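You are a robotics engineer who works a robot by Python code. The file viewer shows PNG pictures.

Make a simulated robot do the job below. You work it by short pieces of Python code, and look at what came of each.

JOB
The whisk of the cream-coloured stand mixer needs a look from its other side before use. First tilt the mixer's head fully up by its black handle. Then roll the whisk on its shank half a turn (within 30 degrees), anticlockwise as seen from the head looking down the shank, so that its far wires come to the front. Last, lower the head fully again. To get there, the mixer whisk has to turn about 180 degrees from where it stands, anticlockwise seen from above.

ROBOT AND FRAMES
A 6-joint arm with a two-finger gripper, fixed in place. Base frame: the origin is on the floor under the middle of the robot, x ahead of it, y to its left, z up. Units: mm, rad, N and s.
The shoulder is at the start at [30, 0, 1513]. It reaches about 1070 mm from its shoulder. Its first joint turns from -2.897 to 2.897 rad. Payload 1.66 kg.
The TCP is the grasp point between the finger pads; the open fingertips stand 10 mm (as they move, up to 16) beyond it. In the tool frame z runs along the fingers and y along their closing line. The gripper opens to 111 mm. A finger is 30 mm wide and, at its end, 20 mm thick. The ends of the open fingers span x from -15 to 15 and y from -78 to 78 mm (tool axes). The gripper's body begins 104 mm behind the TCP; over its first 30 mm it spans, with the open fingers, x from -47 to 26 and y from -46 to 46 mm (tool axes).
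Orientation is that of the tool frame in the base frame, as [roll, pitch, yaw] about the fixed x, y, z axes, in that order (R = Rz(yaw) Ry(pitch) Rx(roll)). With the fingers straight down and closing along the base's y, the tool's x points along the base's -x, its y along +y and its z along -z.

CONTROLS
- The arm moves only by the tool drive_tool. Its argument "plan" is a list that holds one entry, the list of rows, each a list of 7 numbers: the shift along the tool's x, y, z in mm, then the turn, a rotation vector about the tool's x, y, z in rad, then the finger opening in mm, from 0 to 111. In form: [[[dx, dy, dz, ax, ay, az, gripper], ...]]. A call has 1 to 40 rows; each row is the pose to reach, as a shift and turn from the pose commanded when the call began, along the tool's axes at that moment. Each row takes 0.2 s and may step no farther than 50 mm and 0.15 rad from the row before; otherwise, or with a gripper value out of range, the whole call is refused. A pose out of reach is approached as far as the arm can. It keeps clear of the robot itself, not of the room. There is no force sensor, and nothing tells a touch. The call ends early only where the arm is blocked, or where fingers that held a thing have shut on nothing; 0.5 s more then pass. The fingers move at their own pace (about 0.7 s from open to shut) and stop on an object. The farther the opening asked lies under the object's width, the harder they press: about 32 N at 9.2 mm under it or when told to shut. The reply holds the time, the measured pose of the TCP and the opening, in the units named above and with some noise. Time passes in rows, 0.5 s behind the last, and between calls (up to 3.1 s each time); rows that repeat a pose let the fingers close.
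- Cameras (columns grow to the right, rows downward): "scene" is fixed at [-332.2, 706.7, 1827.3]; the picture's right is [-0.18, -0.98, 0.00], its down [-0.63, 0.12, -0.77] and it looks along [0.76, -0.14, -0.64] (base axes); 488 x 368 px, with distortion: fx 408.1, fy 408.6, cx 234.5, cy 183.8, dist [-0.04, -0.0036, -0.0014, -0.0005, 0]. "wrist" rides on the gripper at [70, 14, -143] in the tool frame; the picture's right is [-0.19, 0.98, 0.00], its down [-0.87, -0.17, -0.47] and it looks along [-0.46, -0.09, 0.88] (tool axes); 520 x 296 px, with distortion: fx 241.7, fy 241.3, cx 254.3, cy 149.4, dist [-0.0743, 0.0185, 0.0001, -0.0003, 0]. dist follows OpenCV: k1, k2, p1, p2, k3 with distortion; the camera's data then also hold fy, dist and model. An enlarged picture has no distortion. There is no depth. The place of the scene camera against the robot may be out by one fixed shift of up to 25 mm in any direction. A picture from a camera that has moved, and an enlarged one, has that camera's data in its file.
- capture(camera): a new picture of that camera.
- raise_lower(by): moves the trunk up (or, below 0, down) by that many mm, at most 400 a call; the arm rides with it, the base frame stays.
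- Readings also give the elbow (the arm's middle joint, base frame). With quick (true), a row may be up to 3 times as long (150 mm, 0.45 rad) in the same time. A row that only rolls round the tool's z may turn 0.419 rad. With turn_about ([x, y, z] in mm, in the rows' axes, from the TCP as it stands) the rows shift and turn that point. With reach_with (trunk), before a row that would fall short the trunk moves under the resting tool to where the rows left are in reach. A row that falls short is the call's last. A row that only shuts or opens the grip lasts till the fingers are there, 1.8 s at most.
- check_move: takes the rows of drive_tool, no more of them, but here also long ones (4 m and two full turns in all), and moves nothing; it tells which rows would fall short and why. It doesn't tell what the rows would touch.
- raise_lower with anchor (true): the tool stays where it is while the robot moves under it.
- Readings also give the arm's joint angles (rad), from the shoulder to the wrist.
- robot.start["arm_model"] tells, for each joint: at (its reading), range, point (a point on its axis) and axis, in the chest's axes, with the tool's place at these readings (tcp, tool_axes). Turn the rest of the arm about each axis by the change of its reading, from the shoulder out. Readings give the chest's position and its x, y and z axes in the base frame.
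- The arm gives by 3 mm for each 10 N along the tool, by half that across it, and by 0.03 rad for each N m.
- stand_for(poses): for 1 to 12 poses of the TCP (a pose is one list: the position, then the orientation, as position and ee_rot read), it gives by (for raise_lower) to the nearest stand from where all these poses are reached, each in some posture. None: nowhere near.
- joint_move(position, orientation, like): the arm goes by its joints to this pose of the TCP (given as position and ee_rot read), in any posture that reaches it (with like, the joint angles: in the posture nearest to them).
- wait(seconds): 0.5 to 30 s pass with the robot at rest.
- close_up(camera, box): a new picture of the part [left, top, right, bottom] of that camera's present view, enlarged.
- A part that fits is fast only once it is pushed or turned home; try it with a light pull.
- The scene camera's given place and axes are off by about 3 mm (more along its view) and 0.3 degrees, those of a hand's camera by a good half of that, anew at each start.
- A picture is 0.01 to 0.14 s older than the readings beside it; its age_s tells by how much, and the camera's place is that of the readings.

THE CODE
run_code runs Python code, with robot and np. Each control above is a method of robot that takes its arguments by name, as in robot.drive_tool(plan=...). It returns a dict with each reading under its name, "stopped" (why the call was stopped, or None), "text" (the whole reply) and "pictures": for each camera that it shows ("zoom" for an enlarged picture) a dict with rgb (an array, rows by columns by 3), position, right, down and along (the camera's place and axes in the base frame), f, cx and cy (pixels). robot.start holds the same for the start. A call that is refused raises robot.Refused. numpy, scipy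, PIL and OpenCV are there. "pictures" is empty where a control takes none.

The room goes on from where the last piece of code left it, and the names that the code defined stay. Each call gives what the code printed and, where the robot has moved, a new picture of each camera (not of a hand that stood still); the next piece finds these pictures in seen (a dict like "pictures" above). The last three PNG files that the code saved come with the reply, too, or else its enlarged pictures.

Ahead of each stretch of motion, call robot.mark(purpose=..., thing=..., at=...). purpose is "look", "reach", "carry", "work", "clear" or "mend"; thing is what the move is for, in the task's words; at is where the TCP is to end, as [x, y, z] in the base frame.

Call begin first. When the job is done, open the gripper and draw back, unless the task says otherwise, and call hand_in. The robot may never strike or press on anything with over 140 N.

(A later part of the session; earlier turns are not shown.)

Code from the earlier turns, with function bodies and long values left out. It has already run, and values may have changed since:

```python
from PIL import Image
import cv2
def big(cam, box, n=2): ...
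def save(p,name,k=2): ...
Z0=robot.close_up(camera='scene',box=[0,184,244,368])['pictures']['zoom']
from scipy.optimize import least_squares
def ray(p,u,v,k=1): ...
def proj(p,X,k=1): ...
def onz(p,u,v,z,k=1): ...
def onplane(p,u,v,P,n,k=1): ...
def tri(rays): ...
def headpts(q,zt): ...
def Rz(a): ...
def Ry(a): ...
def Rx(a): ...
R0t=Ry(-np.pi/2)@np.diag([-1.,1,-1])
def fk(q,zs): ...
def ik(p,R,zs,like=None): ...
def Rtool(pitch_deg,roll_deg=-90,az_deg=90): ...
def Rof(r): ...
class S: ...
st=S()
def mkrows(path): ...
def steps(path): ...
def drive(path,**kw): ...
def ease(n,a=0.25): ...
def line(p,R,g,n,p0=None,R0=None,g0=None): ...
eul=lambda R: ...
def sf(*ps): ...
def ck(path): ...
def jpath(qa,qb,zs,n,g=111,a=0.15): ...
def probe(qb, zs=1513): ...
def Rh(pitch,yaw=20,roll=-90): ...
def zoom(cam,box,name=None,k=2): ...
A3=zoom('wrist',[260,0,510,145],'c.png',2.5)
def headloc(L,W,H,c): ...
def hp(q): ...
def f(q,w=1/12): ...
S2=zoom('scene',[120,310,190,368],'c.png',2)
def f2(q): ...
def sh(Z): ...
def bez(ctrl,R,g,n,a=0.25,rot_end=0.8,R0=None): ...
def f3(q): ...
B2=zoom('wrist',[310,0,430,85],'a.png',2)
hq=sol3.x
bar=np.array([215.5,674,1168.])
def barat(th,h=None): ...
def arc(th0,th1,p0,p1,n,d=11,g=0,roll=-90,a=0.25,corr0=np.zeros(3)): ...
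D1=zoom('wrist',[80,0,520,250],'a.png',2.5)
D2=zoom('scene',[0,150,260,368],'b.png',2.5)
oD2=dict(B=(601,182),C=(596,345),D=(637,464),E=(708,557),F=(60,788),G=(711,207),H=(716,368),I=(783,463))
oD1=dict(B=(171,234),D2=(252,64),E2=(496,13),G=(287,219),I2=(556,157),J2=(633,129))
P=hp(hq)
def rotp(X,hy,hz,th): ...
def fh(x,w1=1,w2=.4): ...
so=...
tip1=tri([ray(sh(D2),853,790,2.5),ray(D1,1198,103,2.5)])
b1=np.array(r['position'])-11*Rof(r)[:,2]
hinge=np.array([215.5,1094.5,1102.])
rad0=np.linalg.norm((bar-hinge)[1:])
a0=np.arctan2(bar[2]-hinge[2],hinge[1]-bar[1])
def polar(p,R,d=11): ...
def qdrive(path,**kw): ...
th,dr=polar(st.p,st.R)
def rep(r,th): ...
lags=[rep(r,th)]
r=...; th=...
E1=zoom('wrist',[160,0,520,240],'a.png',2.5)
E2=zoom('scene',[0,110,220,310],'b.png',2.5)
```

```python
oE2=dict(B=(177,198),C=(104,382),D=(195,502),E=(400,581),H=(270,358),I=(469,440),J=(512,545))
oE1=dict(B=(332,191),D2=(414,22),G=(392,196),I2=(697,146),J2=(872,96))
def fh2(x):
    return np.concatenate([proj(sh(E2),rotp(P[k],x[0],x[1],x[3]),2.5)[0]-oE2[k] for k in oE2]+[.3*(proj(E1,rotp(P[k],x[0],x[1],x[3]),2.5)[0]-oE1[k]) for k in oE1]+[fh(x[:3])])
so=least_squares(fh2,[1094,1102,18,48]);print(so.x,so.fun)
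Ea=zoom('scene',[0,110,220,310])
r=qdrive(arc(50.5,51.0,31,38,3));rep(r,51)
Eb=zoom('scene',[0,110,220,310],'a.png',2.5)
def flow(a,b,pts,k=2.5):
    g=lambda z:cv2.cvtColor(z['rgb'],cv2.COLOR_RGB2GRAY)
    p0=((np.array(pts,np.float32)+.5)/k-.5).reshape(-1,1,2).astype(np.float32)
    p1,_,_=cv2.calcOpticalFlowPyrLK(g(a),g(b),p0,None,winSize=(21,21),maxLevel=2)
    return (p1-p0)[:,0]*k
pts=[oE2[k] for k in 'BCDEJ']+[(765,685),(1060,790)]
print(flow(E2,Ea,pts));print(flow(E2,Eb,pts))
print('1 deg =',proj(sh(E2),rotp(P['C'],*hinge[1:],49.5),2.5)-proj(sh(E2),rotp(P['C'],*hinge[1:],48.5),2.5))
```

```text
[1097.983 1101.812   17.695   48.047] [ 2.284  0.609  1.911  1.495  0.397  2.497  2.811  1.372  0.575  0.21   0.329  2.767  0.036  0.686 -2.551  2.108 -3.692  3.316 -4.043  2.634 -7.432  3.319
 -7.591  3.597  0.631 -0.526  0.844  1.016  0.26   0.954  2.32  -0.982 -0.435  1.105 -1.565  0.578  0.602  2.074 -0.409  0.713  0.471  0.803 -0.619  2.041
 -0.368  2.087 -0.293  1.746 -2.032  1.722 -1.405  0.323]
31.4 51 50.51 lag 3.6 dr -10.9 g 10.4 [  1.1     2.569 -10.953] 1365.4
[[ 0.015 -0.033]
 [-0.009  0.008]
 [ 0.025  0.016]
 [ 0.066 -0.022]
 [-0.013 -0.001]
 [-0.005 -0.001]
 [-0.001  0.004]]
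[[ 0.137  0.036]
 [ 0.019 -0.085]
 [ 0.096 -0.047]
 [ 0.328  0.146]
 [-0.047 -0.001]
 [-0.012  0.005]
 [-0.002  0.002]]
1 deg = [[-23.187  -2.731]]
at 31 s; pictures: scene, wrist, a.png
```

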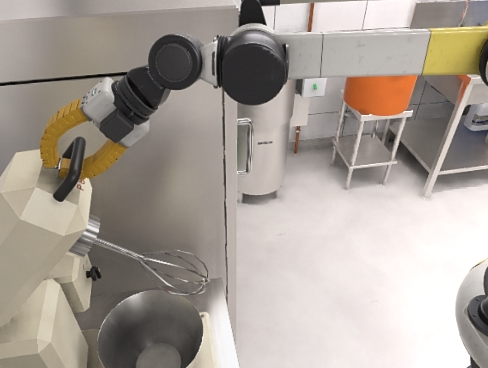

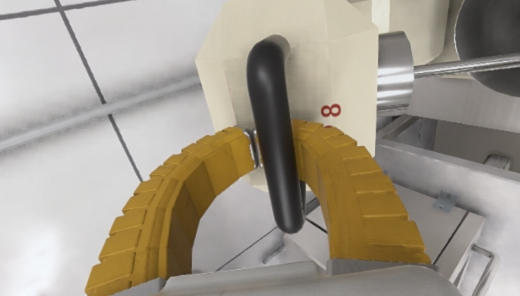

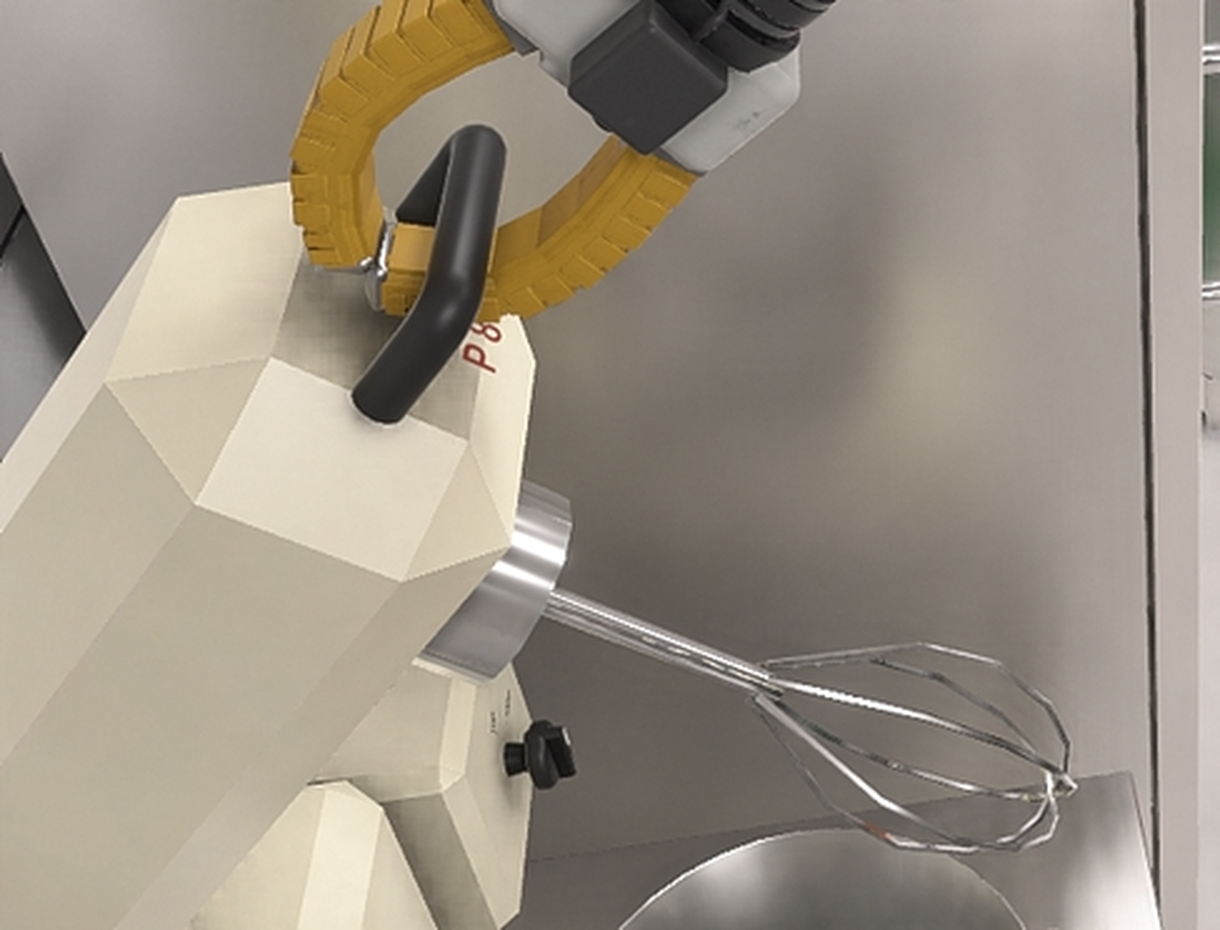

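```python
hinge=np.array([215.5,1096.5,1102.]);TH=48.1
rad0=np.linalg.norm((bar-hinge)[1:]);a0=np.arctan2(bar[2]-hinge[2],hinge[1]-bar[1])
Rt=Rtool(38);pt=barat(TH)+5*Rt[:,2]
robot.mark(purpose='clear',thing="mixer head's black handle",at=list(map(float,pt)))
path=line(pt,Rt,50,3);path[0]=(path[0][0],path[0][1],0)
r=drive(path)
Ec=zoom('scene',[0,110,220,310],'a.png',2.5);print(flow(E2,Ec,pts))
F1=zoom('scene',[130,235,220,305],'b.png',2.5)
F2=zoom('scene',[90,275,220,368],'c.png',2.5)
```

```text
clock: 33.7
position: [215.0, 869.7, 1459.0]
ee_rot: [-2.233, 0.001, -0.002]
gripper_width: 50.6
joint angles: [-1.304, 0.742, 0.0, 1.658, 0.323, 0.707, -1.986]
elbow: [97.5, 243.1, 1641.3]
joints allow a turn about the tool's z of: [4.887, -0.873]
trunk travel left (down, up): [-361.0, 229.0]
chest position: [0.6, 1.0, 1366.0]
chest axes: [[1.0, 0.0, 0.0], [0.0, 1.0, -0.0002], [0.0, 0.0002, 1.0]]
err [-0.5    2.295  1.53 ] [ 0.001  0.001 -0.002]
[[ 0.094 -0.025]
 [ 0.009  0.036]
 [ 0.05  -0.047]
 [ 0.34   0.201]
 [-0.047 -0.013]
 [-0.09  -0.041]
 [ 0.008 -0.037]]
at 34 s; pictures: scene, wrist, a.png, b.png, c.png
```

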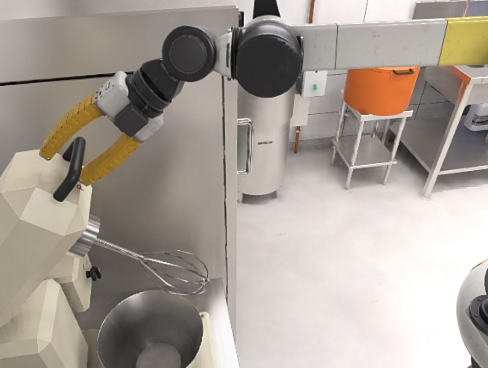

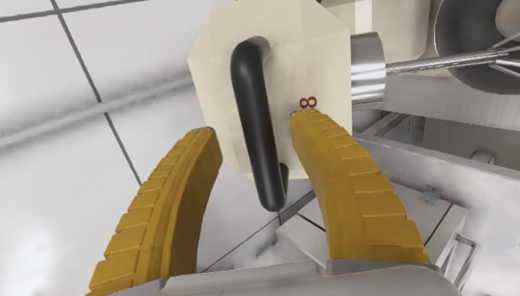

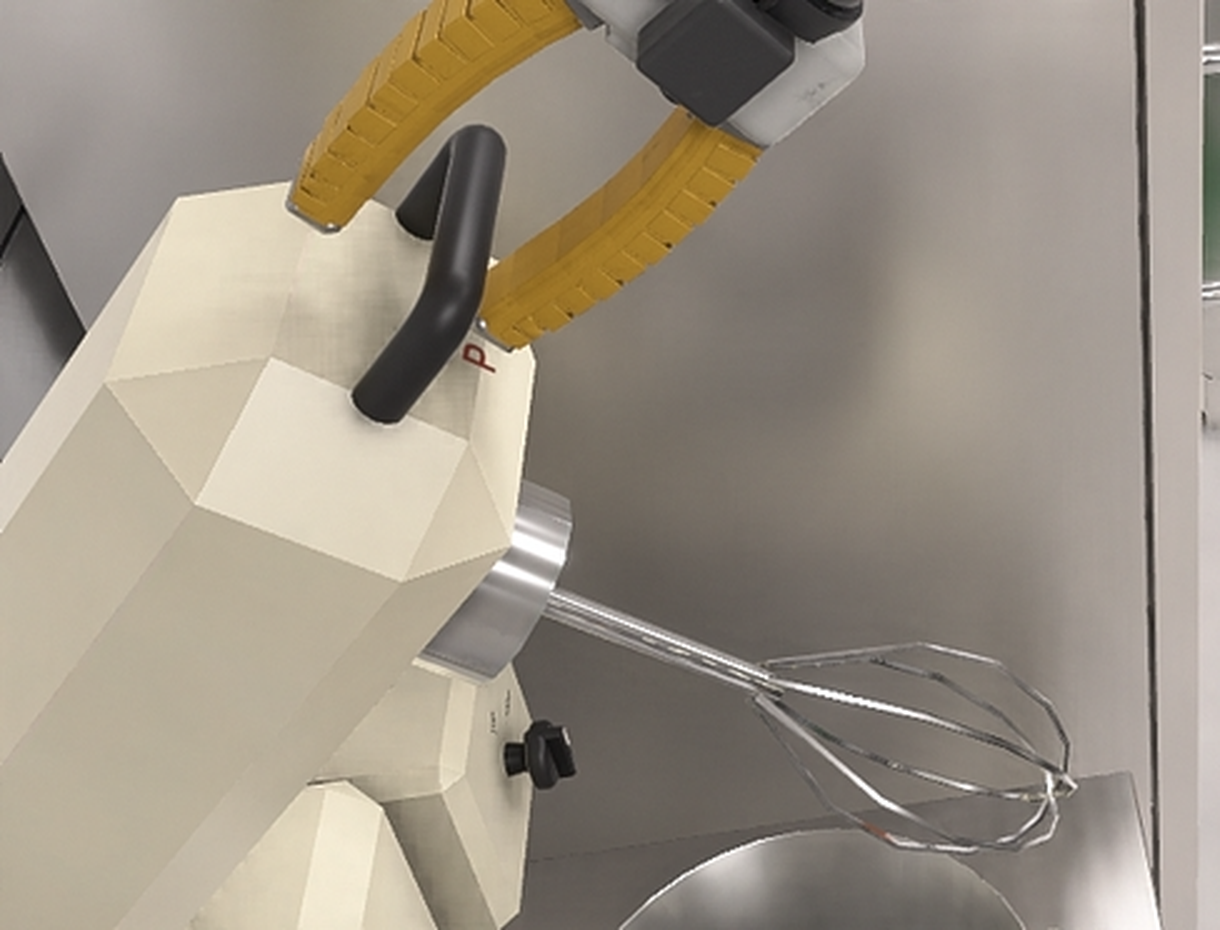

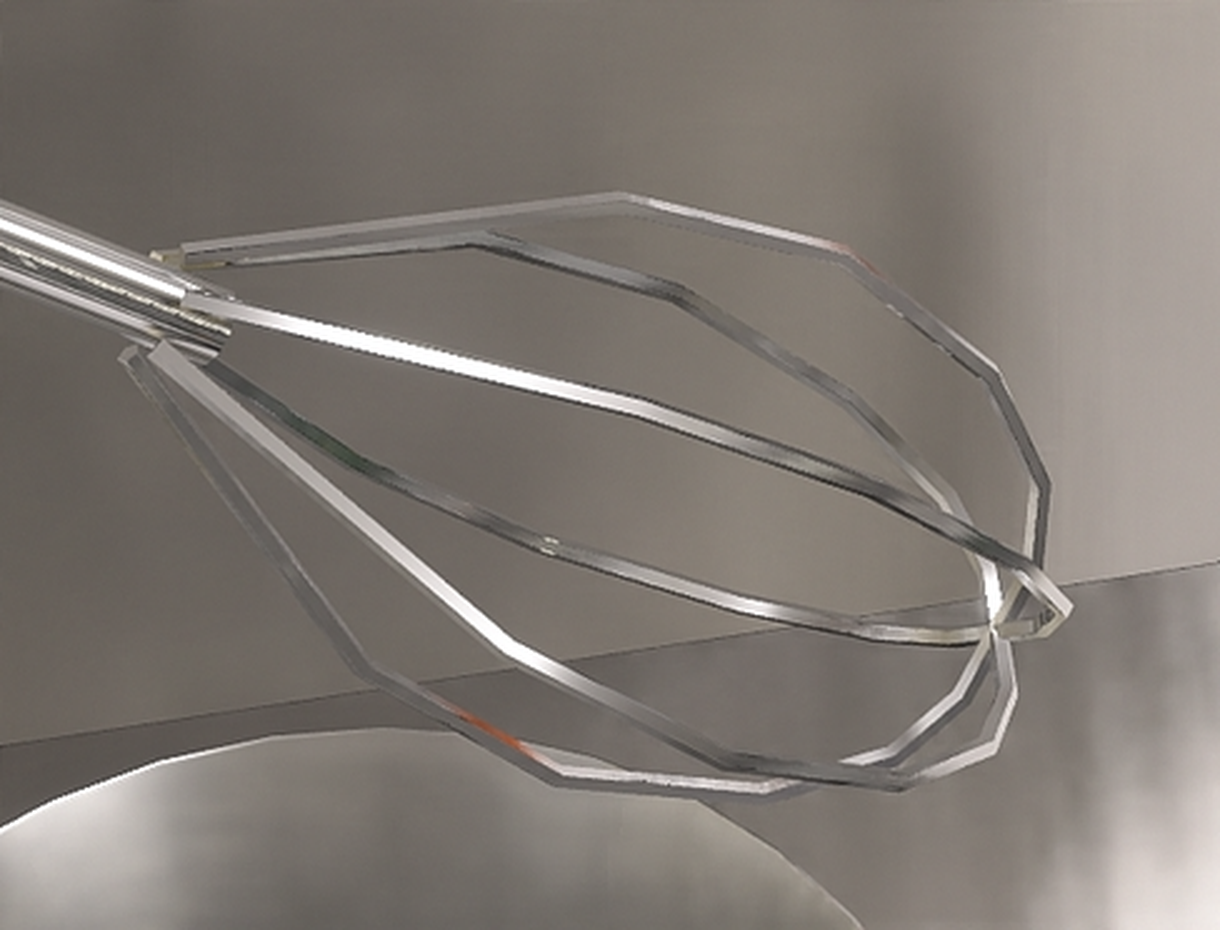

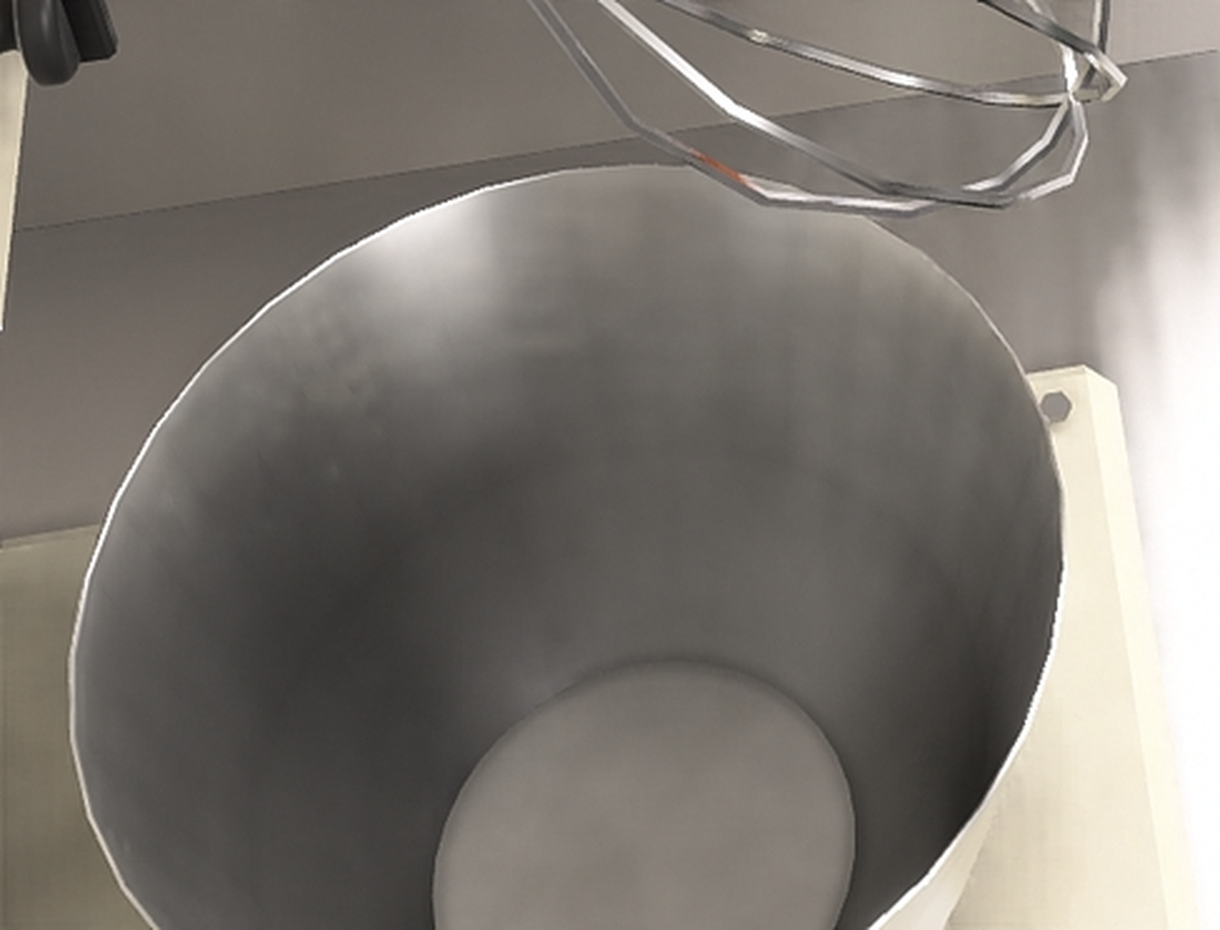

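```python
oF1={300:[(184,250),(622,200),(842,256),(990,372),(1040,485),(995,630)],0:[(155,260),(480,240),(680,293),(845,398),(955,510)],240:[(187,303),(655,412),(885,495),(1030,575),(1063,612)],
180:[(158,348),(510,648),(730,760),(900,782),(993,745)],120:[(128,353),(367,672),(560,778),(762,790)]}
oS2={300:[(462,217),(642,286),(688,378),None,None,(527,663)],240:[(463,258),(660,490),(703,595),(683,662),(632,688)],60:[(384,232),(281,350),(285,450),(345,543)],120:[(388,270),(282,545),(286,665),(360,722),(430,720)]}
oB2={0:[(236,365),(418,165),(536,110),(633,124),(678,170),(677,264)],180:[(240,432),(419,500),(527,485)],240:[(260,417),(540,424),(662,404),(738,350)]}
def wpt(x,az,i,th,phi):
    rr=np.r_[x[3:8],0];hh=np.r_[x[8:13],0];a=np.radians(az+phi)
    return rotp(x[:3]+[rr[i]*np.cos(a),rr[i]*np.sin(a),hh[i]],1098,1101.8,th)
def wres(x,Z,k,ob,th,phi):
    return np.concatenate([proj(Z,wpt(x,az,i,th,phi),k)[0]-uv for az,l in ob.items() for i,uv in enumerate(l) if uv is not None])
def fw(x):
    B=dict(B2);B['position']=B2['position']+x[16:19]
    return np.r_[wres(x,sh(F1),2.5,oF1,x[15],x[14]),wres(x,sh(S2),2,oS2,0,x[13]),wres(x,B,2,oB2,0,x[13]),x[16:19]]
sw=least_squares(fw,[215,821,792,10,40,48,42,25,150,85,55,25,8,0,0,48,0,0,0],loss='soft_l1',f_scale=3);print(sw.x,sw.fun)
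rim=[(73,680),(90,570),(160,425),(300,282),(480,190),(640,165),(940,265),(1040,410),(1062,580),(1020,740),(940,865),(90,815),(125,890)]
rim2=[(268,400),(310,290),(420,232),(520,270),(590,350),(628,480),(612,620),(285,540)]
def fb(x):
    return [np.linalg.norm(onz(sh(F2),*uv,x[2],2.5)[:2]-x[:2])-x[3] for uv in rim]+[np.linalg.norm(onz(A3,*uv,x[2],2.5)[:2]-x[:2])-x[3] for uv in rim2]
sb=least_squares(fb,[215,821,950,130]);print(sb.x,sb.fun)
print('counter',tri([ray(sh(Z0),1016,652,2.5),ray(A3,909,128,2.5)]),onz(sh(Z0),1110,463,760,2.5),onz(A3,1185,250,760,2.5))
```

```text
[214.69  820.228 794.42    8.261  40.981  46.631  38.394  23.811 161.25   99.833  59.586  24.854   4.51    0.38    0.024  48.162  -0.079   1.766   0.536] [ -1.405   7.199   1.912   2.47    4.138   0.937   0.226   1.389   3.355   7.142  -0.125  -0.736   0.073   4.134   1.556  -3.564   0.537  -0.567   6.36
   0.684   1.214  -4.402  -3.793  -3.181 -11.009  -2.69   -6.923  -5.351  -9.27  -11.52   -0.084  -2.384  -2.136   1.526   0.766   5.722   0.271   2.142
   2.904  -0.594  -1.252  -3.597   0.31    2.84   -0.262   1.172   1.898   1.495  -0.144   4.779   0.596   1.368   0.586   1.249  -1.476  -2.949   1.516
  -1.942   1.175  -0.262  -4.19  -11.431  -0.262  -4.432  -0.023   0.222  -2.837  -0.59    1.905  -0.62    0.915  -0.546   2.397  -5.034   2.898   0.315
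  -1.014   0.92    1.862  -0.246   3.753   0.461  -8.503   0.972  -2.718   4.496   1.406  -1.57    3.178  -0.386   0.333  -0.429  -5.656  -2.258  -3.398
  -1.001   1.559  -3.03    0.821   2.136   0.96    3.45   -3.47    1.302   1.212   0.189  -1.548   3.541   4.508  -3.663  -7.38    1.904  -0.079   1.766
   0.536]
[214.943 820.426 934.856 125.416] [ 0.124  0.313  0.169  0.097  0.623  0.41   1.094  0.465 -0.166  0.023  0.23   0.674  0.651  0.404 -0.553 -0.817 -0.945  0.2   -1.023  0.11  -2.083]
counter (array([337.218, 688.975, 785.014]), [0.8888603233100374, 0.8888603233100971]) [480.332 609.652 760.   ] [277.731 604.436 760.   ]
at 34 s; pictures: none, as the robot has not moved
```

```python
wx=sw.x;TW=wx[15]
def whiskpts(phi=0,th=None):
    th=TW if th is None else th;o=[]
    for az in range(0,360,60):
        v=[wpt(wx,az,i,th,phi) for i in range(6)]
        for a,b in zip(v[:-1],v[1:]): o+= [a+(b-a)*t for t in np.linspace(0,1,12)]
    return np.array(o)
def fingerpts(p,R,g):
    o=[]
    for s_ in np.linspace(0,1,12):
        z=12-116*s_; yi=g/2*(1-s_)+20*s_
        for sg in (-1,1):
            for x in (-15,0,15):
                for y in (yi,yi+22): o.append([x,sg*y,z])
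    return p+np.array(o)@R.T
from scipy.spatial.distance import cdist
WP=whiskpts();BP=np.array([barat(TH)+[x,0,0] for x in np.linspace(-50,50,21)])
tip=wpt(wx,0,5,TW,0);ax=Rx(-np.radians(TW))@[0,0,1];print(tip,ax)
Rw=lambda roll:Rtool(-(90-TW),roll)
zs=r['chest position'][2]
qa=ik(st.p,st.R,zs);qb=ik(st.p-130*st.R[:,2],st.R,zs)
def qfrom(az,rr,dz,j5,j6,j7):
    q=ik(np.array([28.5+rr*np.cos(az),-.5+rr*np.sin(az),dz-250]),np.diag([-1.,1,-1]),0);q[4:]=j5,j6,j7;return q
qr=qfrom(1.19,425,-30,-0.3,-0.4,-1.68)
def jbez(Q,zs,n,g,a=0.2):
    o=[]
    for t in ease(n,a):
        c=np.array(Q,float)
        while len(c)>1: c=c[:-1]*(1-t)+c[1:]*t
        o.append((*fk(c[0],zs)[:2],g))
    return o
path1=jbez([qa,qb,qr],zs,18,111,0.15);path1[:3]=[(p,R,50) for p,R,g in path1[:3]]
print(qa,qb,qr,steps(path1))
for p,R,g in path1: print(p,R[:,2],cdist(fingerpts(p,R,g),BP).min()-9)
print(ck(path1))
p,R,g=path1[-1]
print('descent',min(cdist(fingerpts(p-[0,0,d],R,g),WP).min() for d in range(0,335,5)))
z2=zs-330
ppre=tip-15*ax
qp=ik(ppre,Rw(-120),z2);print(qp,ik(tip+45*ax,Rw(-120),z2),ik(tip+45*ax,Rw(60),z2))
for p,R,g in jpath(qr,qp,z2,6): print(p,cdist(fingerpts(p,R,g),WP).min())
print(sf((ppre,Rw(-120)),*[(tip+45*ax,Rw(a)) for a in range(-120,61,30)],(ppre,Rw(60))))
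```

```text
[ 214.69  683.71 1103.72] [0.    0.745 0.667]
[-1.299  0.74   0.     1.661  0.331  0.709 -1.996] [-1.253  0.422  0.     1.617  0.38   0.725 -2.062] [-1.19   0.64   0.     2.843 -0.3   -0.4   -1.68 ] [41.925  0.13 ]
[ 215.721  865.201 1459.701] [ 0.     0.788 -0.616] 15.375575323513274
[ 216.811  858.92  1465.592] [ 0.002  0.789 -0.614] 14.967947707670795
[ 219.999  849.736 1472.689] [ 0.011  0.794 -0.608] 15.508843496918612
[ 225.512  841.164 1477.009] [ 0.028  0.803 -0.596] 48.45006405355139
[ 233.031  833.987 1477.953] [ 0.052  0.815 -0.577] 47.76702330355946
[ 242.343  827.825 1475.886] [ 0.084  0.83  -0.551] 45.436484351418756
[ 253.09   822.131 1471.267] [ 0.121  0.848 -0.516] 41.613401380934306
[ 264.752  816.207 1464.641] [ 0.163  0.866 -0.472] 36.96855077901415
[ 276.62   809.221 1456.643] [ 0.207  0.885 -0.417] 33.2393966642592
[ 287.774  800.232 1447.987] [ 0.251  0.902 -0.35 ] 33.720750477781515
[ 297.081  788.229 1439.45 ] [ 0.291  0.918 -0.27 ] 42.35186309445435
[ 303.198  772.171 1431.839] [ 0.324  0.929 -0.177] 58.42266114429977
[ 304.618  751.05  1425.947] [ 0.345  0.936 -0.072] 81.0970213509245
[ 299.739  723.954 1422.5  ] [0.348 0.936 0.044] 111.08510449448652
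[ 286.994  690.145 1422.092] [0.328 0.93  0.168] 149.86384299934934
[ 267.425  653.158 1424.695] [0.287 0.916 0.282] 192.40270684378427
[ 251.385  627.559 1427.744] [0.25  0.903 0.35 ] 214.8448269346089
[ 245.326  618.521 1429.006] [0.235 0.898 0.372] 221.4599384076642
every row is in reach
descent 43.77979762755978
[-1.205  0.954  0.     2.8   -0.38  -0.801 -1.574] [-1.234  0.902  0.     2.629 -0.354 -0.791 -1.611] [-1.234  0.902  0.     2.629 -0.354 -0.791  1.531]
[ 243.422  626.948 1100.895] 49.750142284154464
[ 239.014  640.695 1102.84 ] 40.77878378439303
[ 233.453  652.368 1102.827] 33.70976417578696
[ 226.829  661.932 1100.819] 29.9069623388567
[ 219.239  669.363 1096.793] 30.272163212753043
[ 214.69   672.535 1093.715] 30.14689980195889
by: -300.0
at 34 s; pictures: scene, wrist
```

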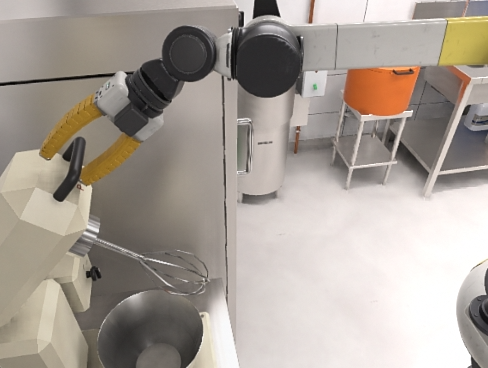

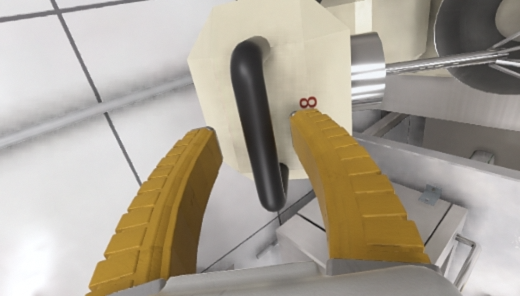

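```python
def Rfromwrist(p,j):
    az=np.arctan2(p[1],p[0]-28.5)
    for _ in range(60):
        R=Rz(az)@Rx(j[0])@Ry(j[1])@Rx(j[2])@R0t;w=p-250*R[:,2];az=0.5*az+0.5*np.arctan2(w[1]+.5,w[0]-28.5)
    return R
def bz(c,t):
    c=np.array(c,float)
    while len(c)>1: c=c[:-1]*(1-t)+c[1:]*t
    return c[0]
def cpath(ctrl,J,g,n,a=0.2): return [(bz(ctrl,t),Rfromwrist(bz(ctrl,t),bz(J,t)),g) for t in ease(n,a)]
pr=np.array([230,620,1425.])
path1=cpath([st.p,st.p-70*st.R[:,2],pr],[qa[4:],qa[4:]*.75+qr[4:]*.25,qr[4:]],111,15,0.15);path1[:3]=[(p,R,50) for p,R,g in path1[:3]]
print(steps(path1),ik(*path1[-1][:2],zs),[round(cdist(fingerpts(p,R,g),BP).min()-9) for p,R,g in path1])
p,R,g=path1[-1];dmin=min(cdist(fingerpts(p-[0,0,d],R,g),WP).min() for d in range(0,335,5));print(dmin)
t=ck(path1);print(t)
assert t.startswith('every') and dmin>30 and steps(path1)[1]<.15
robot.mark(purpose='reach',thing='mixer whisk',at=list(map(float,tip+45*ax)))
r=drive(path1)
assert r['stopped'] is None and r['joint angles'][5]<0
z0=r['chest position'][2]
r=robot.raise_lower(by=-320);print(r['text']);zs=r['chest position'][2]
st.p=st.p+[0,0,zs-z0];print(st.p)
```

```text
[29.171  0.121] [-1.213  0.649  0.     2.862 -0.3   -0.4   -1.68 ] [16, 15, 13, 43, 45, 51, 62, 77, 96, 118, 143, 171, 199, 215, 221]
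31.59321917506928
would fall short: row 6, 7, 8, 9, 10, 11, 12, 13, 14, 15 (row 6: the arm would meet the robot's body; short by 9.0 mm and 0.035 rad; another posture of the arm reaches the last pose; with reach_with the robot looks for a place from which the rows are in reach)
Traceback (most recent call last):
  File "code24", line 17, in <module>
    assert t.startswith('every') and dmin>30 and steps(path1)[1]<.15
           ^^^^^^^^^^^^^^^^^^^^^^^^^^^^^^^^^^^^^^^^^^^^^^^^^^^^^^^^^
AssertionError
at 34 s; pictures: scene, wrist
```

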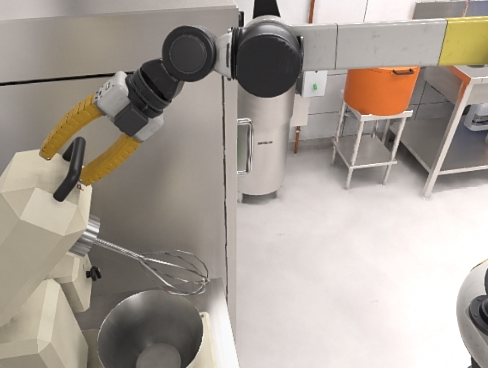

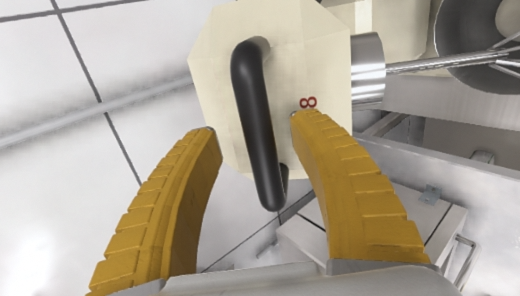

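```python
pr=np.array([240,620,1425.])
path1=cpath([st.p,st.p-45*st.R[:,2]+[10,0,0],[315,740,1455],pr],[qa[4:],qa[4:]*.75+qr[4:]*.25,qr[4:]],111,15,0.15);path1[:3]=[(p,R,50) for p,R,g in path1[:3]]
print(steps(path1),[round(cdist(fingerpts(p,R,g),BP).min()-9) for p,R,g in path1])
for p,R,g in path1: print(p,ik(p,R,zs))
p,R,g=path1[-1];dmin=min(cdist(fingerpts(p-[0,0,d],R,g),WP).min() for d in range(0,335,5));print(dmin)
t=ck(path1);print(t)
assert t.startswith('every') and dmin>30 and steps(path1)[1]<.15
robot.mark(purpose='reach',thing='mixer whisk',at=list(map(float,tip+45*ax)))
r=drive(path1)
assert r['stopped'] is None and r['joint angles'][5]<0
z0=r['chest position'][2]
r=robot.raise_lower(by=-320);print(r['text']);zs=r['chest position'][2]
st.p=st.p+[0,0,zs-z0];print(st.p)
```

```text
[28.934  0.122] [16, 15, 12, 40, 41, 46, 57, 73, 93, 116, 143, 171, 202, 216, 221]
[ 216.094  865.5   1458.866] [-1.299  0.729  0.     1.669  0.325  0.699 -1.993]
[ 218.668  859.175 1462.44 ] [-1.3    0.696  0.     1.696  0.307  0.668 -1.984]
[ 224.294  848.187 1466.122] [-1.299  0.647  0.     1.745  0.278  0.615 -1.969]
[ 231.594  835.127 1468.049] [-1.295  0.598  0.     1.803  0.244  0.556 -1.952]
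[ 239.798  820.22  1468.321] [-1.29   0.551  0.     1.869  0.206  0.489 -1.933]
[ 248.199  803.546 1467.109] [-1.284  0.51   0.     1.944  0.164  0.416 -1.912]
[ 256.091  785.189 1464.58 ] [-1.277  0.476  0.     2.027  0.119  0.336 -1.89 ]
[ 262.767  765.231 1460.902] [-1.269  0.452  0.     2.12   0.069  0.249 -1.865]
[ 267.522  743.753 1456.243] [-1.259  0.441  0.     2.222  0.016  0.155 -1.838]
[ 269.648  720.839 1450.772] [-1.249  0.446  0.     2.336 -0.041  0.054 -1.809]
[ 268.44   696.571 1444.655] [-1.237  0.47   0.     2.459 -0.103 -0.053 -1.779]
[ 263.192  671.031 1438.062] [-1.225  0.515  0.     2.592 -0.168 -0.167 -1.746]
[ 253.37   644.679 1431.257] [-1.211  0.579  0.     2.73  -0.236 -0.287 -1.712]
[ 243.773  626.249 1426.568] [-1.202  0.633  0.     2.824 -0.284 -0.371 -1.688]
[ 240.  620. 1425.] [-1.198  0.652  0.     2.855 -0.3   -0.4   -1.68 ]
38.8022003554686
would fall short: row 8, 9, 10, 11, 12, 13, 14, 15 (row 8: the arm would meet the robot's body; short by 15.0 mm and 0.07 rad; another posture of the arm reaches the last pose; with reach_with the robot looks for a place from which the rows are in reach)
Traceback (most recent call last):
  File "code25", line 8, in <module>
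    assert t.startswith('every') and dmin>30 and steps(path1)[1]<.15
           ^^^^^^^^^^^^^^^^^^^^^^^^^^^^^^^^^^^^^^^^^^^^^^^^^^^^^^^^^
AssertionError
at 34 s; pictures: scene, wrist
```

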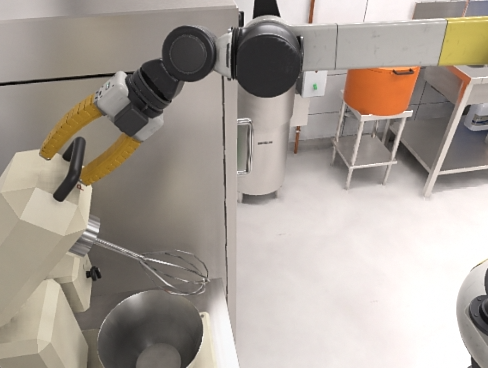

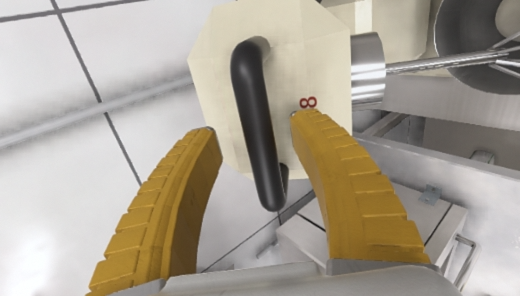

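```python
for c2 in ([345,745,1435],[370,760,1430]):
    path1=cpath([st.p,st.p-45*st.R[:,2]+[15,0,0],c2,pr],[qa[4:],qa[4:]*.7+qr[4:]*.3,qr[4:]],111,15,0.15);path1[:3]=[(p,R,50) for p,R,g in path1[:3]]
    cl=[round(cdist(fingerpts(p,R,g),BP).min()-9) for p,R,g in path1];print(steps(path1),cl)
    t=ck(path1);print(t)
    if t.startswith('every'): break
assert t.startswith('every') and min(cl)>8 and steps(path1)[1]<.15
robot.mark(purpose='reach',thing='mixer whisk',at=list(map(float,tip+45*ax)))
r=drive(path1)
assert r['stopped'] is None and r['joint angles'][5]<0
z0=r['chest position'][2]
r=robot.raise_lower(by=-320);print(r['text']);zs=r['chest position'][2]
st.p=st.p+[0,0,zs-z0];print(st.p)
```

```text
[30.826  0.116] [16, 14, 11, 38, 37, 42, 52, 68, 88, 112, 139, 169, 200, 216, 221]
every row is in reach
clock: 37.1
position: [240.4, 620.2, 1425.6]
ee_rot: [-1.154, -0.399, -0.418]
gripper_width: 110.8
joint angles: [-1.201, 0.649, 0.0, 2.855, -0.293, -0.398, -1.686]
elbow: [111.2, 211.6, 1665.4]
joints allow a turn about the tool's z of: [4.712, -1.222]
trunk travel left (down, up): [-361.0, 229.0]
chest position: [0.6, 0.7, 1366.1]
chest axes: [[1.0, 0.0, -0.0001], [0.0, 1.0, 0.0001], [0.0001, -0.0001, 1.0]]
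err [0.4 0.2 0.6] [0.001 0.001 0.001]
clock: 41.2
position: [242.1, 620.1, 1105.3]
ee_rot: [-1.154, -0.399, -0.418]
gripper_width: 110.8
joint angles: [-1.201, 0.639, 0.0, 2.843, -0.295, -0.4, -1.684]
elbow: [109.7, 206.3, 1341.9]
trunk travel left (down, up): [-41.0, 549.0]
chest position: [0.7, 0.7, 1043.6]
chest axes: [[1.0, 0.0, 0.0], [0.0, 1.0, 0.0], [0.0, 0.0, 1.0]]
[ 240.   620.  1102.5]
at 41 s; pictures: scene, wrist
```

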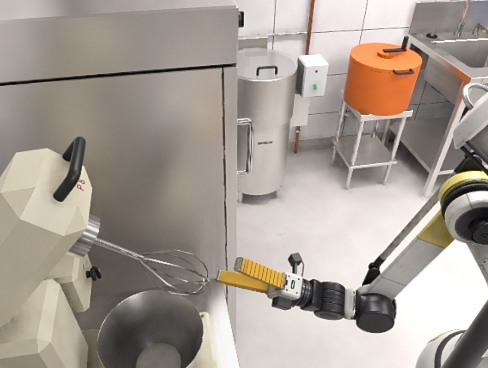

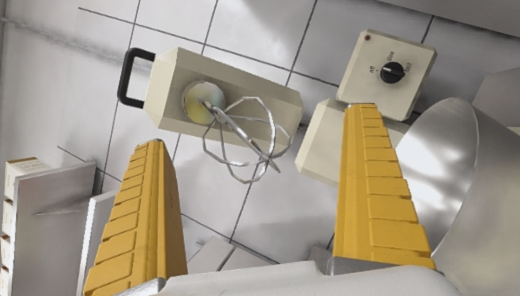

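```python
st.p=np.array([241.5,620,1105.2])
def overlay(Z,name,phi=0,k=2.5,th=None,x=None):
    x=wx if x is None else x
    im=cv2.resize(Z['rgb'],None,fx=k,fy=k,interpolation=cv2.INTER_CUBIC)
    for az in range(0,360,60):
        for uv in proj(Z,[wpt(x,az,i,TW if th is None else th,phi) for i in range(6)],k):
            cv2.circle(im,tuple(int(round(a)) for a in uv),3,(255,0,0) if az else (0,255,0),-1)
    Image.fromarray(im).save(name)
G1=zoom('wrist',[140,70,350,190]);overlay(G1,'a.png')
qa=ik(st.p,st.R,zs);qp=ik(ppre,Rw(-120),zs)
path=cpath([st.p,[217,655,1085],ppre],[qa[4:],qp[4:]],111,6);path[-1]=(ppre,Rw(-120),111)
print(steps(path),[round(cdist(fingerpts(p,R,g),WP).min()) for p,R,g in path])
t=ck(path+line(tip+45*ax,Rw(-120),111,3,ppre,Rw(-120))+[(tip+45*ax,Rw(a),80) for a in range(-100,81,20)]);print(t)
assert t.startswith('every')
r=drive(path)
G2=zoom('wrist',[120,10,400,170]);overlay(G2,'b.png')
G3=zoom('scene',[130,225,290,345]);overlay(sh(G3),'c.png')
```

```text
[16.56   0.086] [51, 42, 37, 34, 31, 30]
would fall short: row 18, 19 (row 18: joint 6 at its end (1 is at the shoulder); short by 1.0 mm and 2.234 rad; another posture of the arm reaches the last pose; with reach_with the robot looks for a place from which the rows are in reach)
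Traceback (most recent call last):
  File "code27", line 15, in <module>
    assert t.startswith('every')
           ~~~~~~~~~~~~^^^^^^^^^
AssertionError
at 41 s; pictures: scene, wrist, a.png
```

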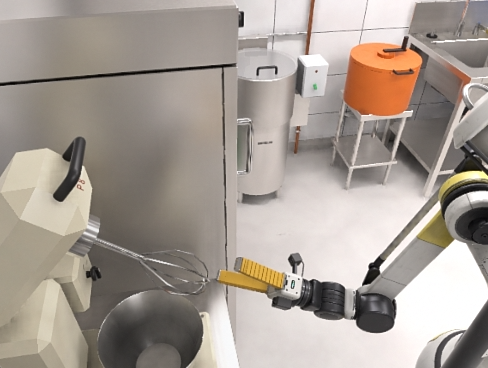

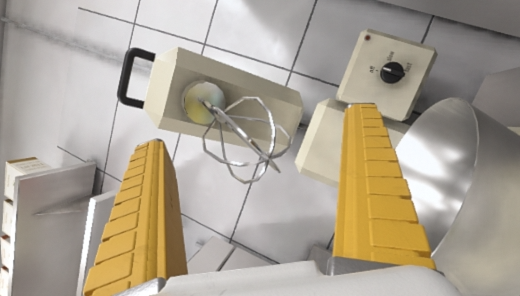

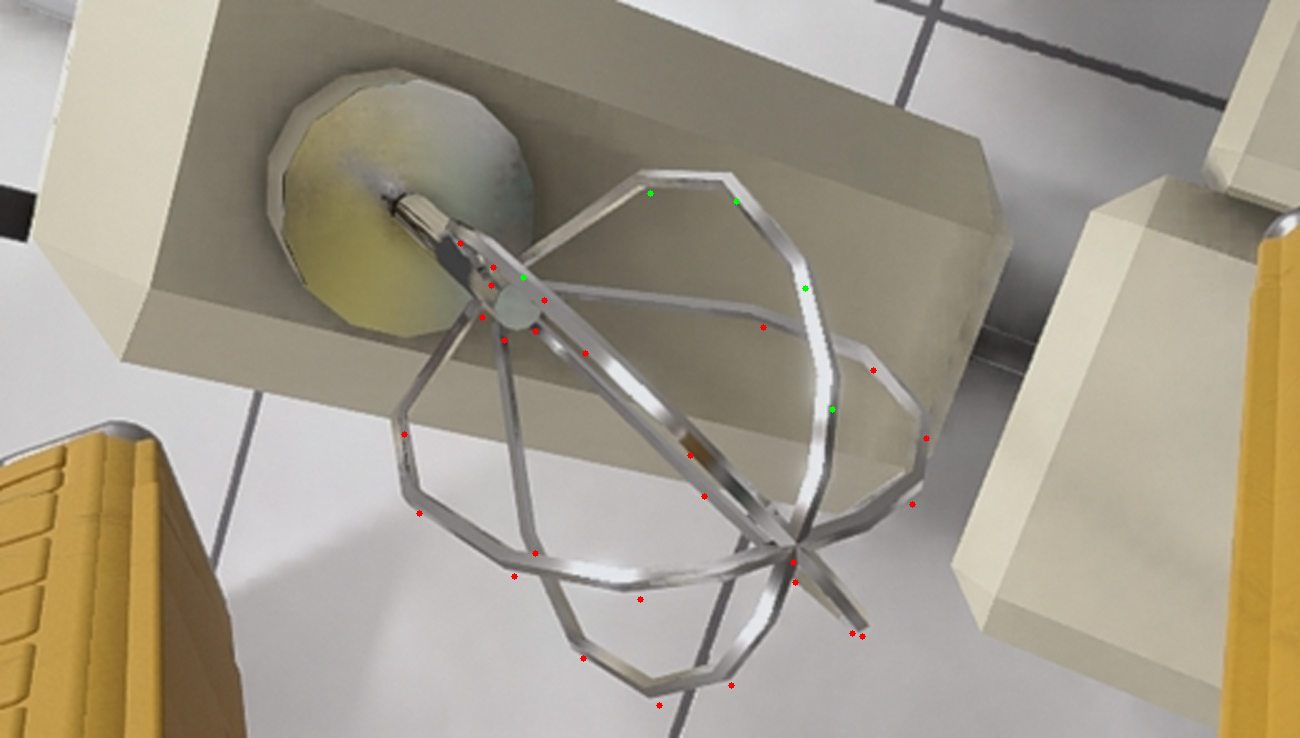

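```python
tipc=tip+[1.2,0,0];ppre=tipc-15*ax
path=cpath([st.p,[218,655,1085],ppre],[qa[4:],qp[4:]],111,6);path[-1]=(ppre,Rw(-120),111)
r=drive(path)
print(robot.check_move(plan=[[[0,0,60,0,0,0,111]]+[[0,0,60,0,0,float(a),80] for a in np.linspace(.3,3.5,12)]+[[0,0,0,0,0,3.5,111]]])['text'])
G2=zoom('wrist',[120,10,400,170]);overlay(G2,'b.png')
G3=zoom('scene',[130,225,290,345]);overlay(sh(G3),'c.png')
```

```text
clock: 42.9
position: [215.5, 673.8, 1093.7]
ee_rot: [-0.768, -0.383, -0.369]
gripper_width: 110.8
joint angles: [-1.206, 0.972, 0.0, 2.812, -0.379, -0.801, -1.578]
elbow: [139.9, 286.8, 1255.3]
joints allow a turn about the tool's z of: [4.538, -1.396]
trunk travel left (down, up): [-41.0, 549.0]
chest position: [0.6, 0.6, 1043.6]
chest axes: [[1.0, 0.0, 0.0001], [0.0, 1.0, 0.0001], [-0.0001, -0.0001, 1.0]]
err [-0.39   1.265 -0.015] [ 0.    -0.001 -0.001]
every row is in reach
at 43 s; pictures: scene, wrist, b.png, c.png
```

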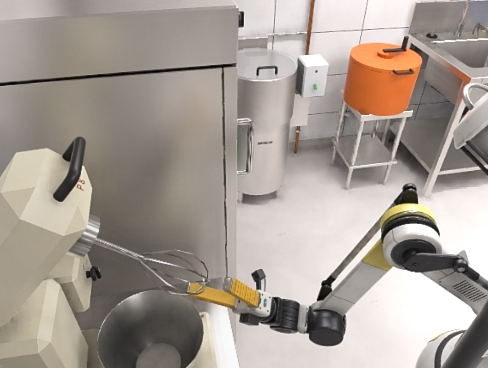

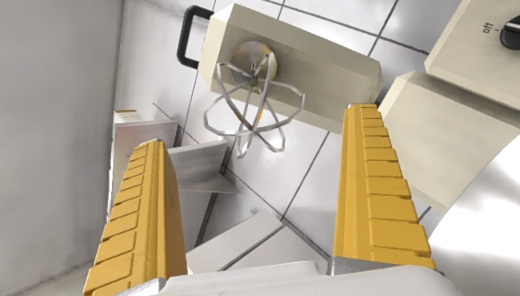

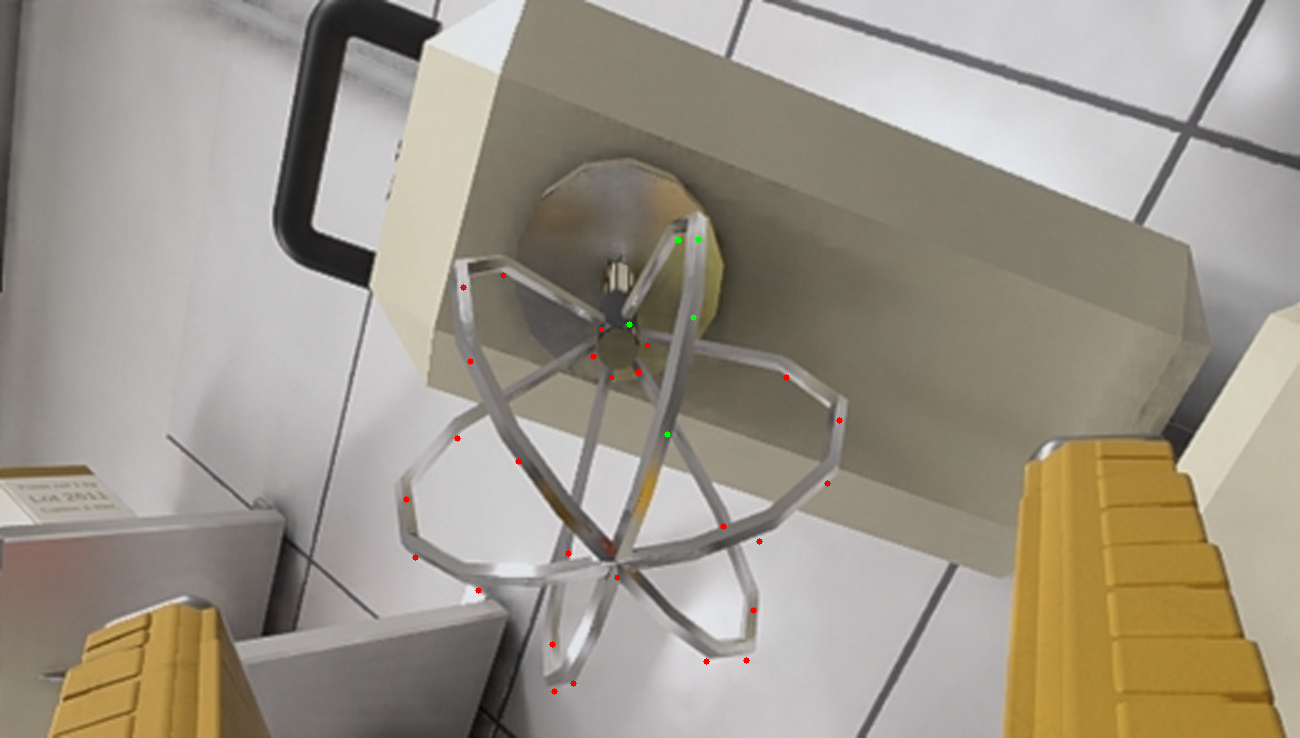

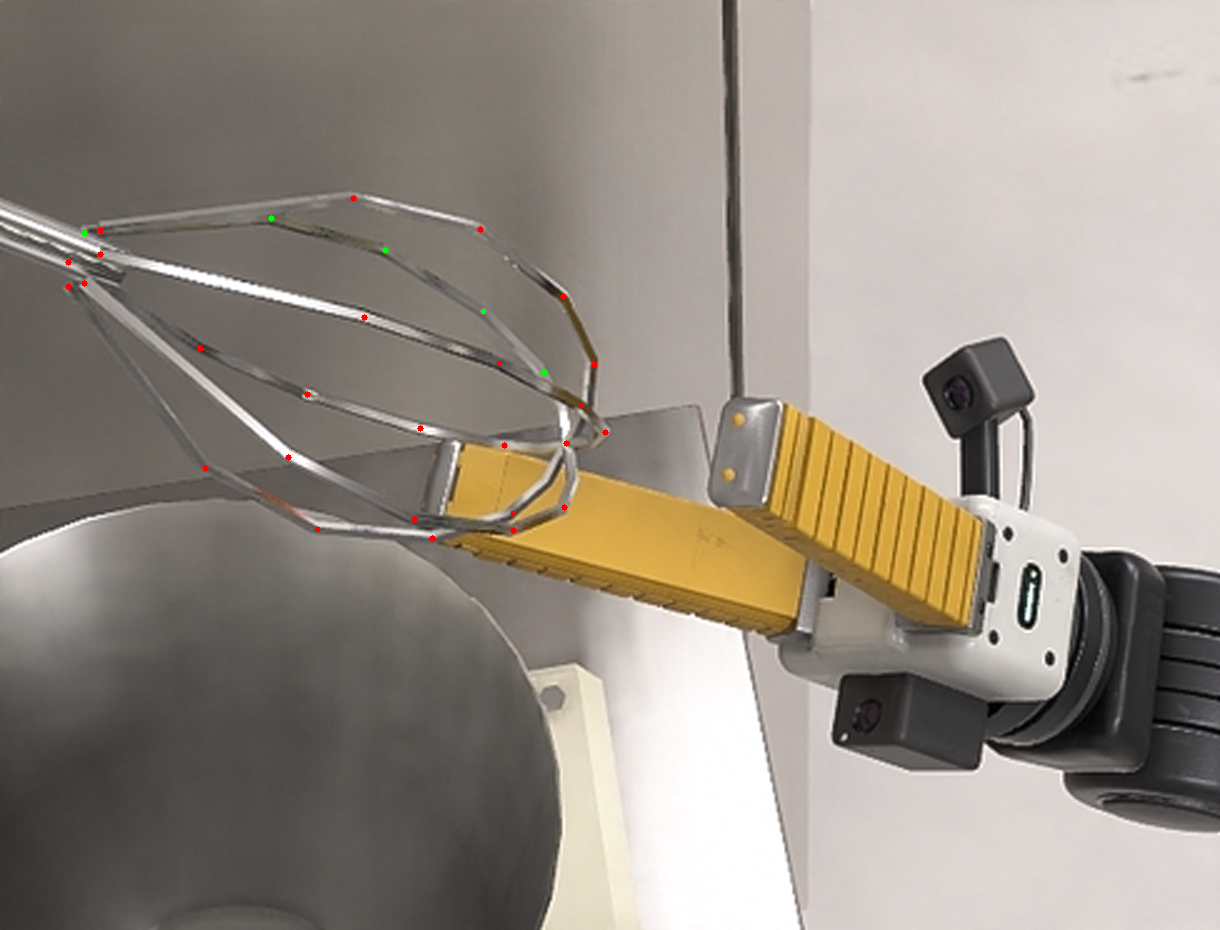

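```python
pg=tipc+53*ax+[0.3,-0.6,0.6]
path=line(pg,Rw(-120),111,5)+[(pg,Rw(-120),89)]
r=drive(path)
H1=zoom('wrist',[120,40,420,260]);overlay(H1,'a.png')
H2=zoom('scene',[130,225,290,345]);overlay(sh(H2),'b.png')
```

```text
clock: 45.0
position: [214.0, 724.2, 1138.6]
ee_rot: [-0.768, -0.383, -0.367]
gripper_width: 91.8
joint angles: [-1.241, 0.913, 0.0, 2.621, -0.347, -0.789, -1.621]
elbow: [126.1, 280.6, 1270.6]
joints allow a turn about the tool's z of: [4.538, -1.396]
trunk travel left (down, up): [-41.0, 549.0]
chest position: [0.7, 0.7, 1043.6]
chest axes: [[1.0, 0.0, 0.0], [0.0, 1.0, 0.0], [0.0, 0.0, 1.0]]
err [-2.19   1.603 -1.072] [ 0.    -0.001  0.001]
at 45 s; pictures: scene, wrist, a.png, b.png
```

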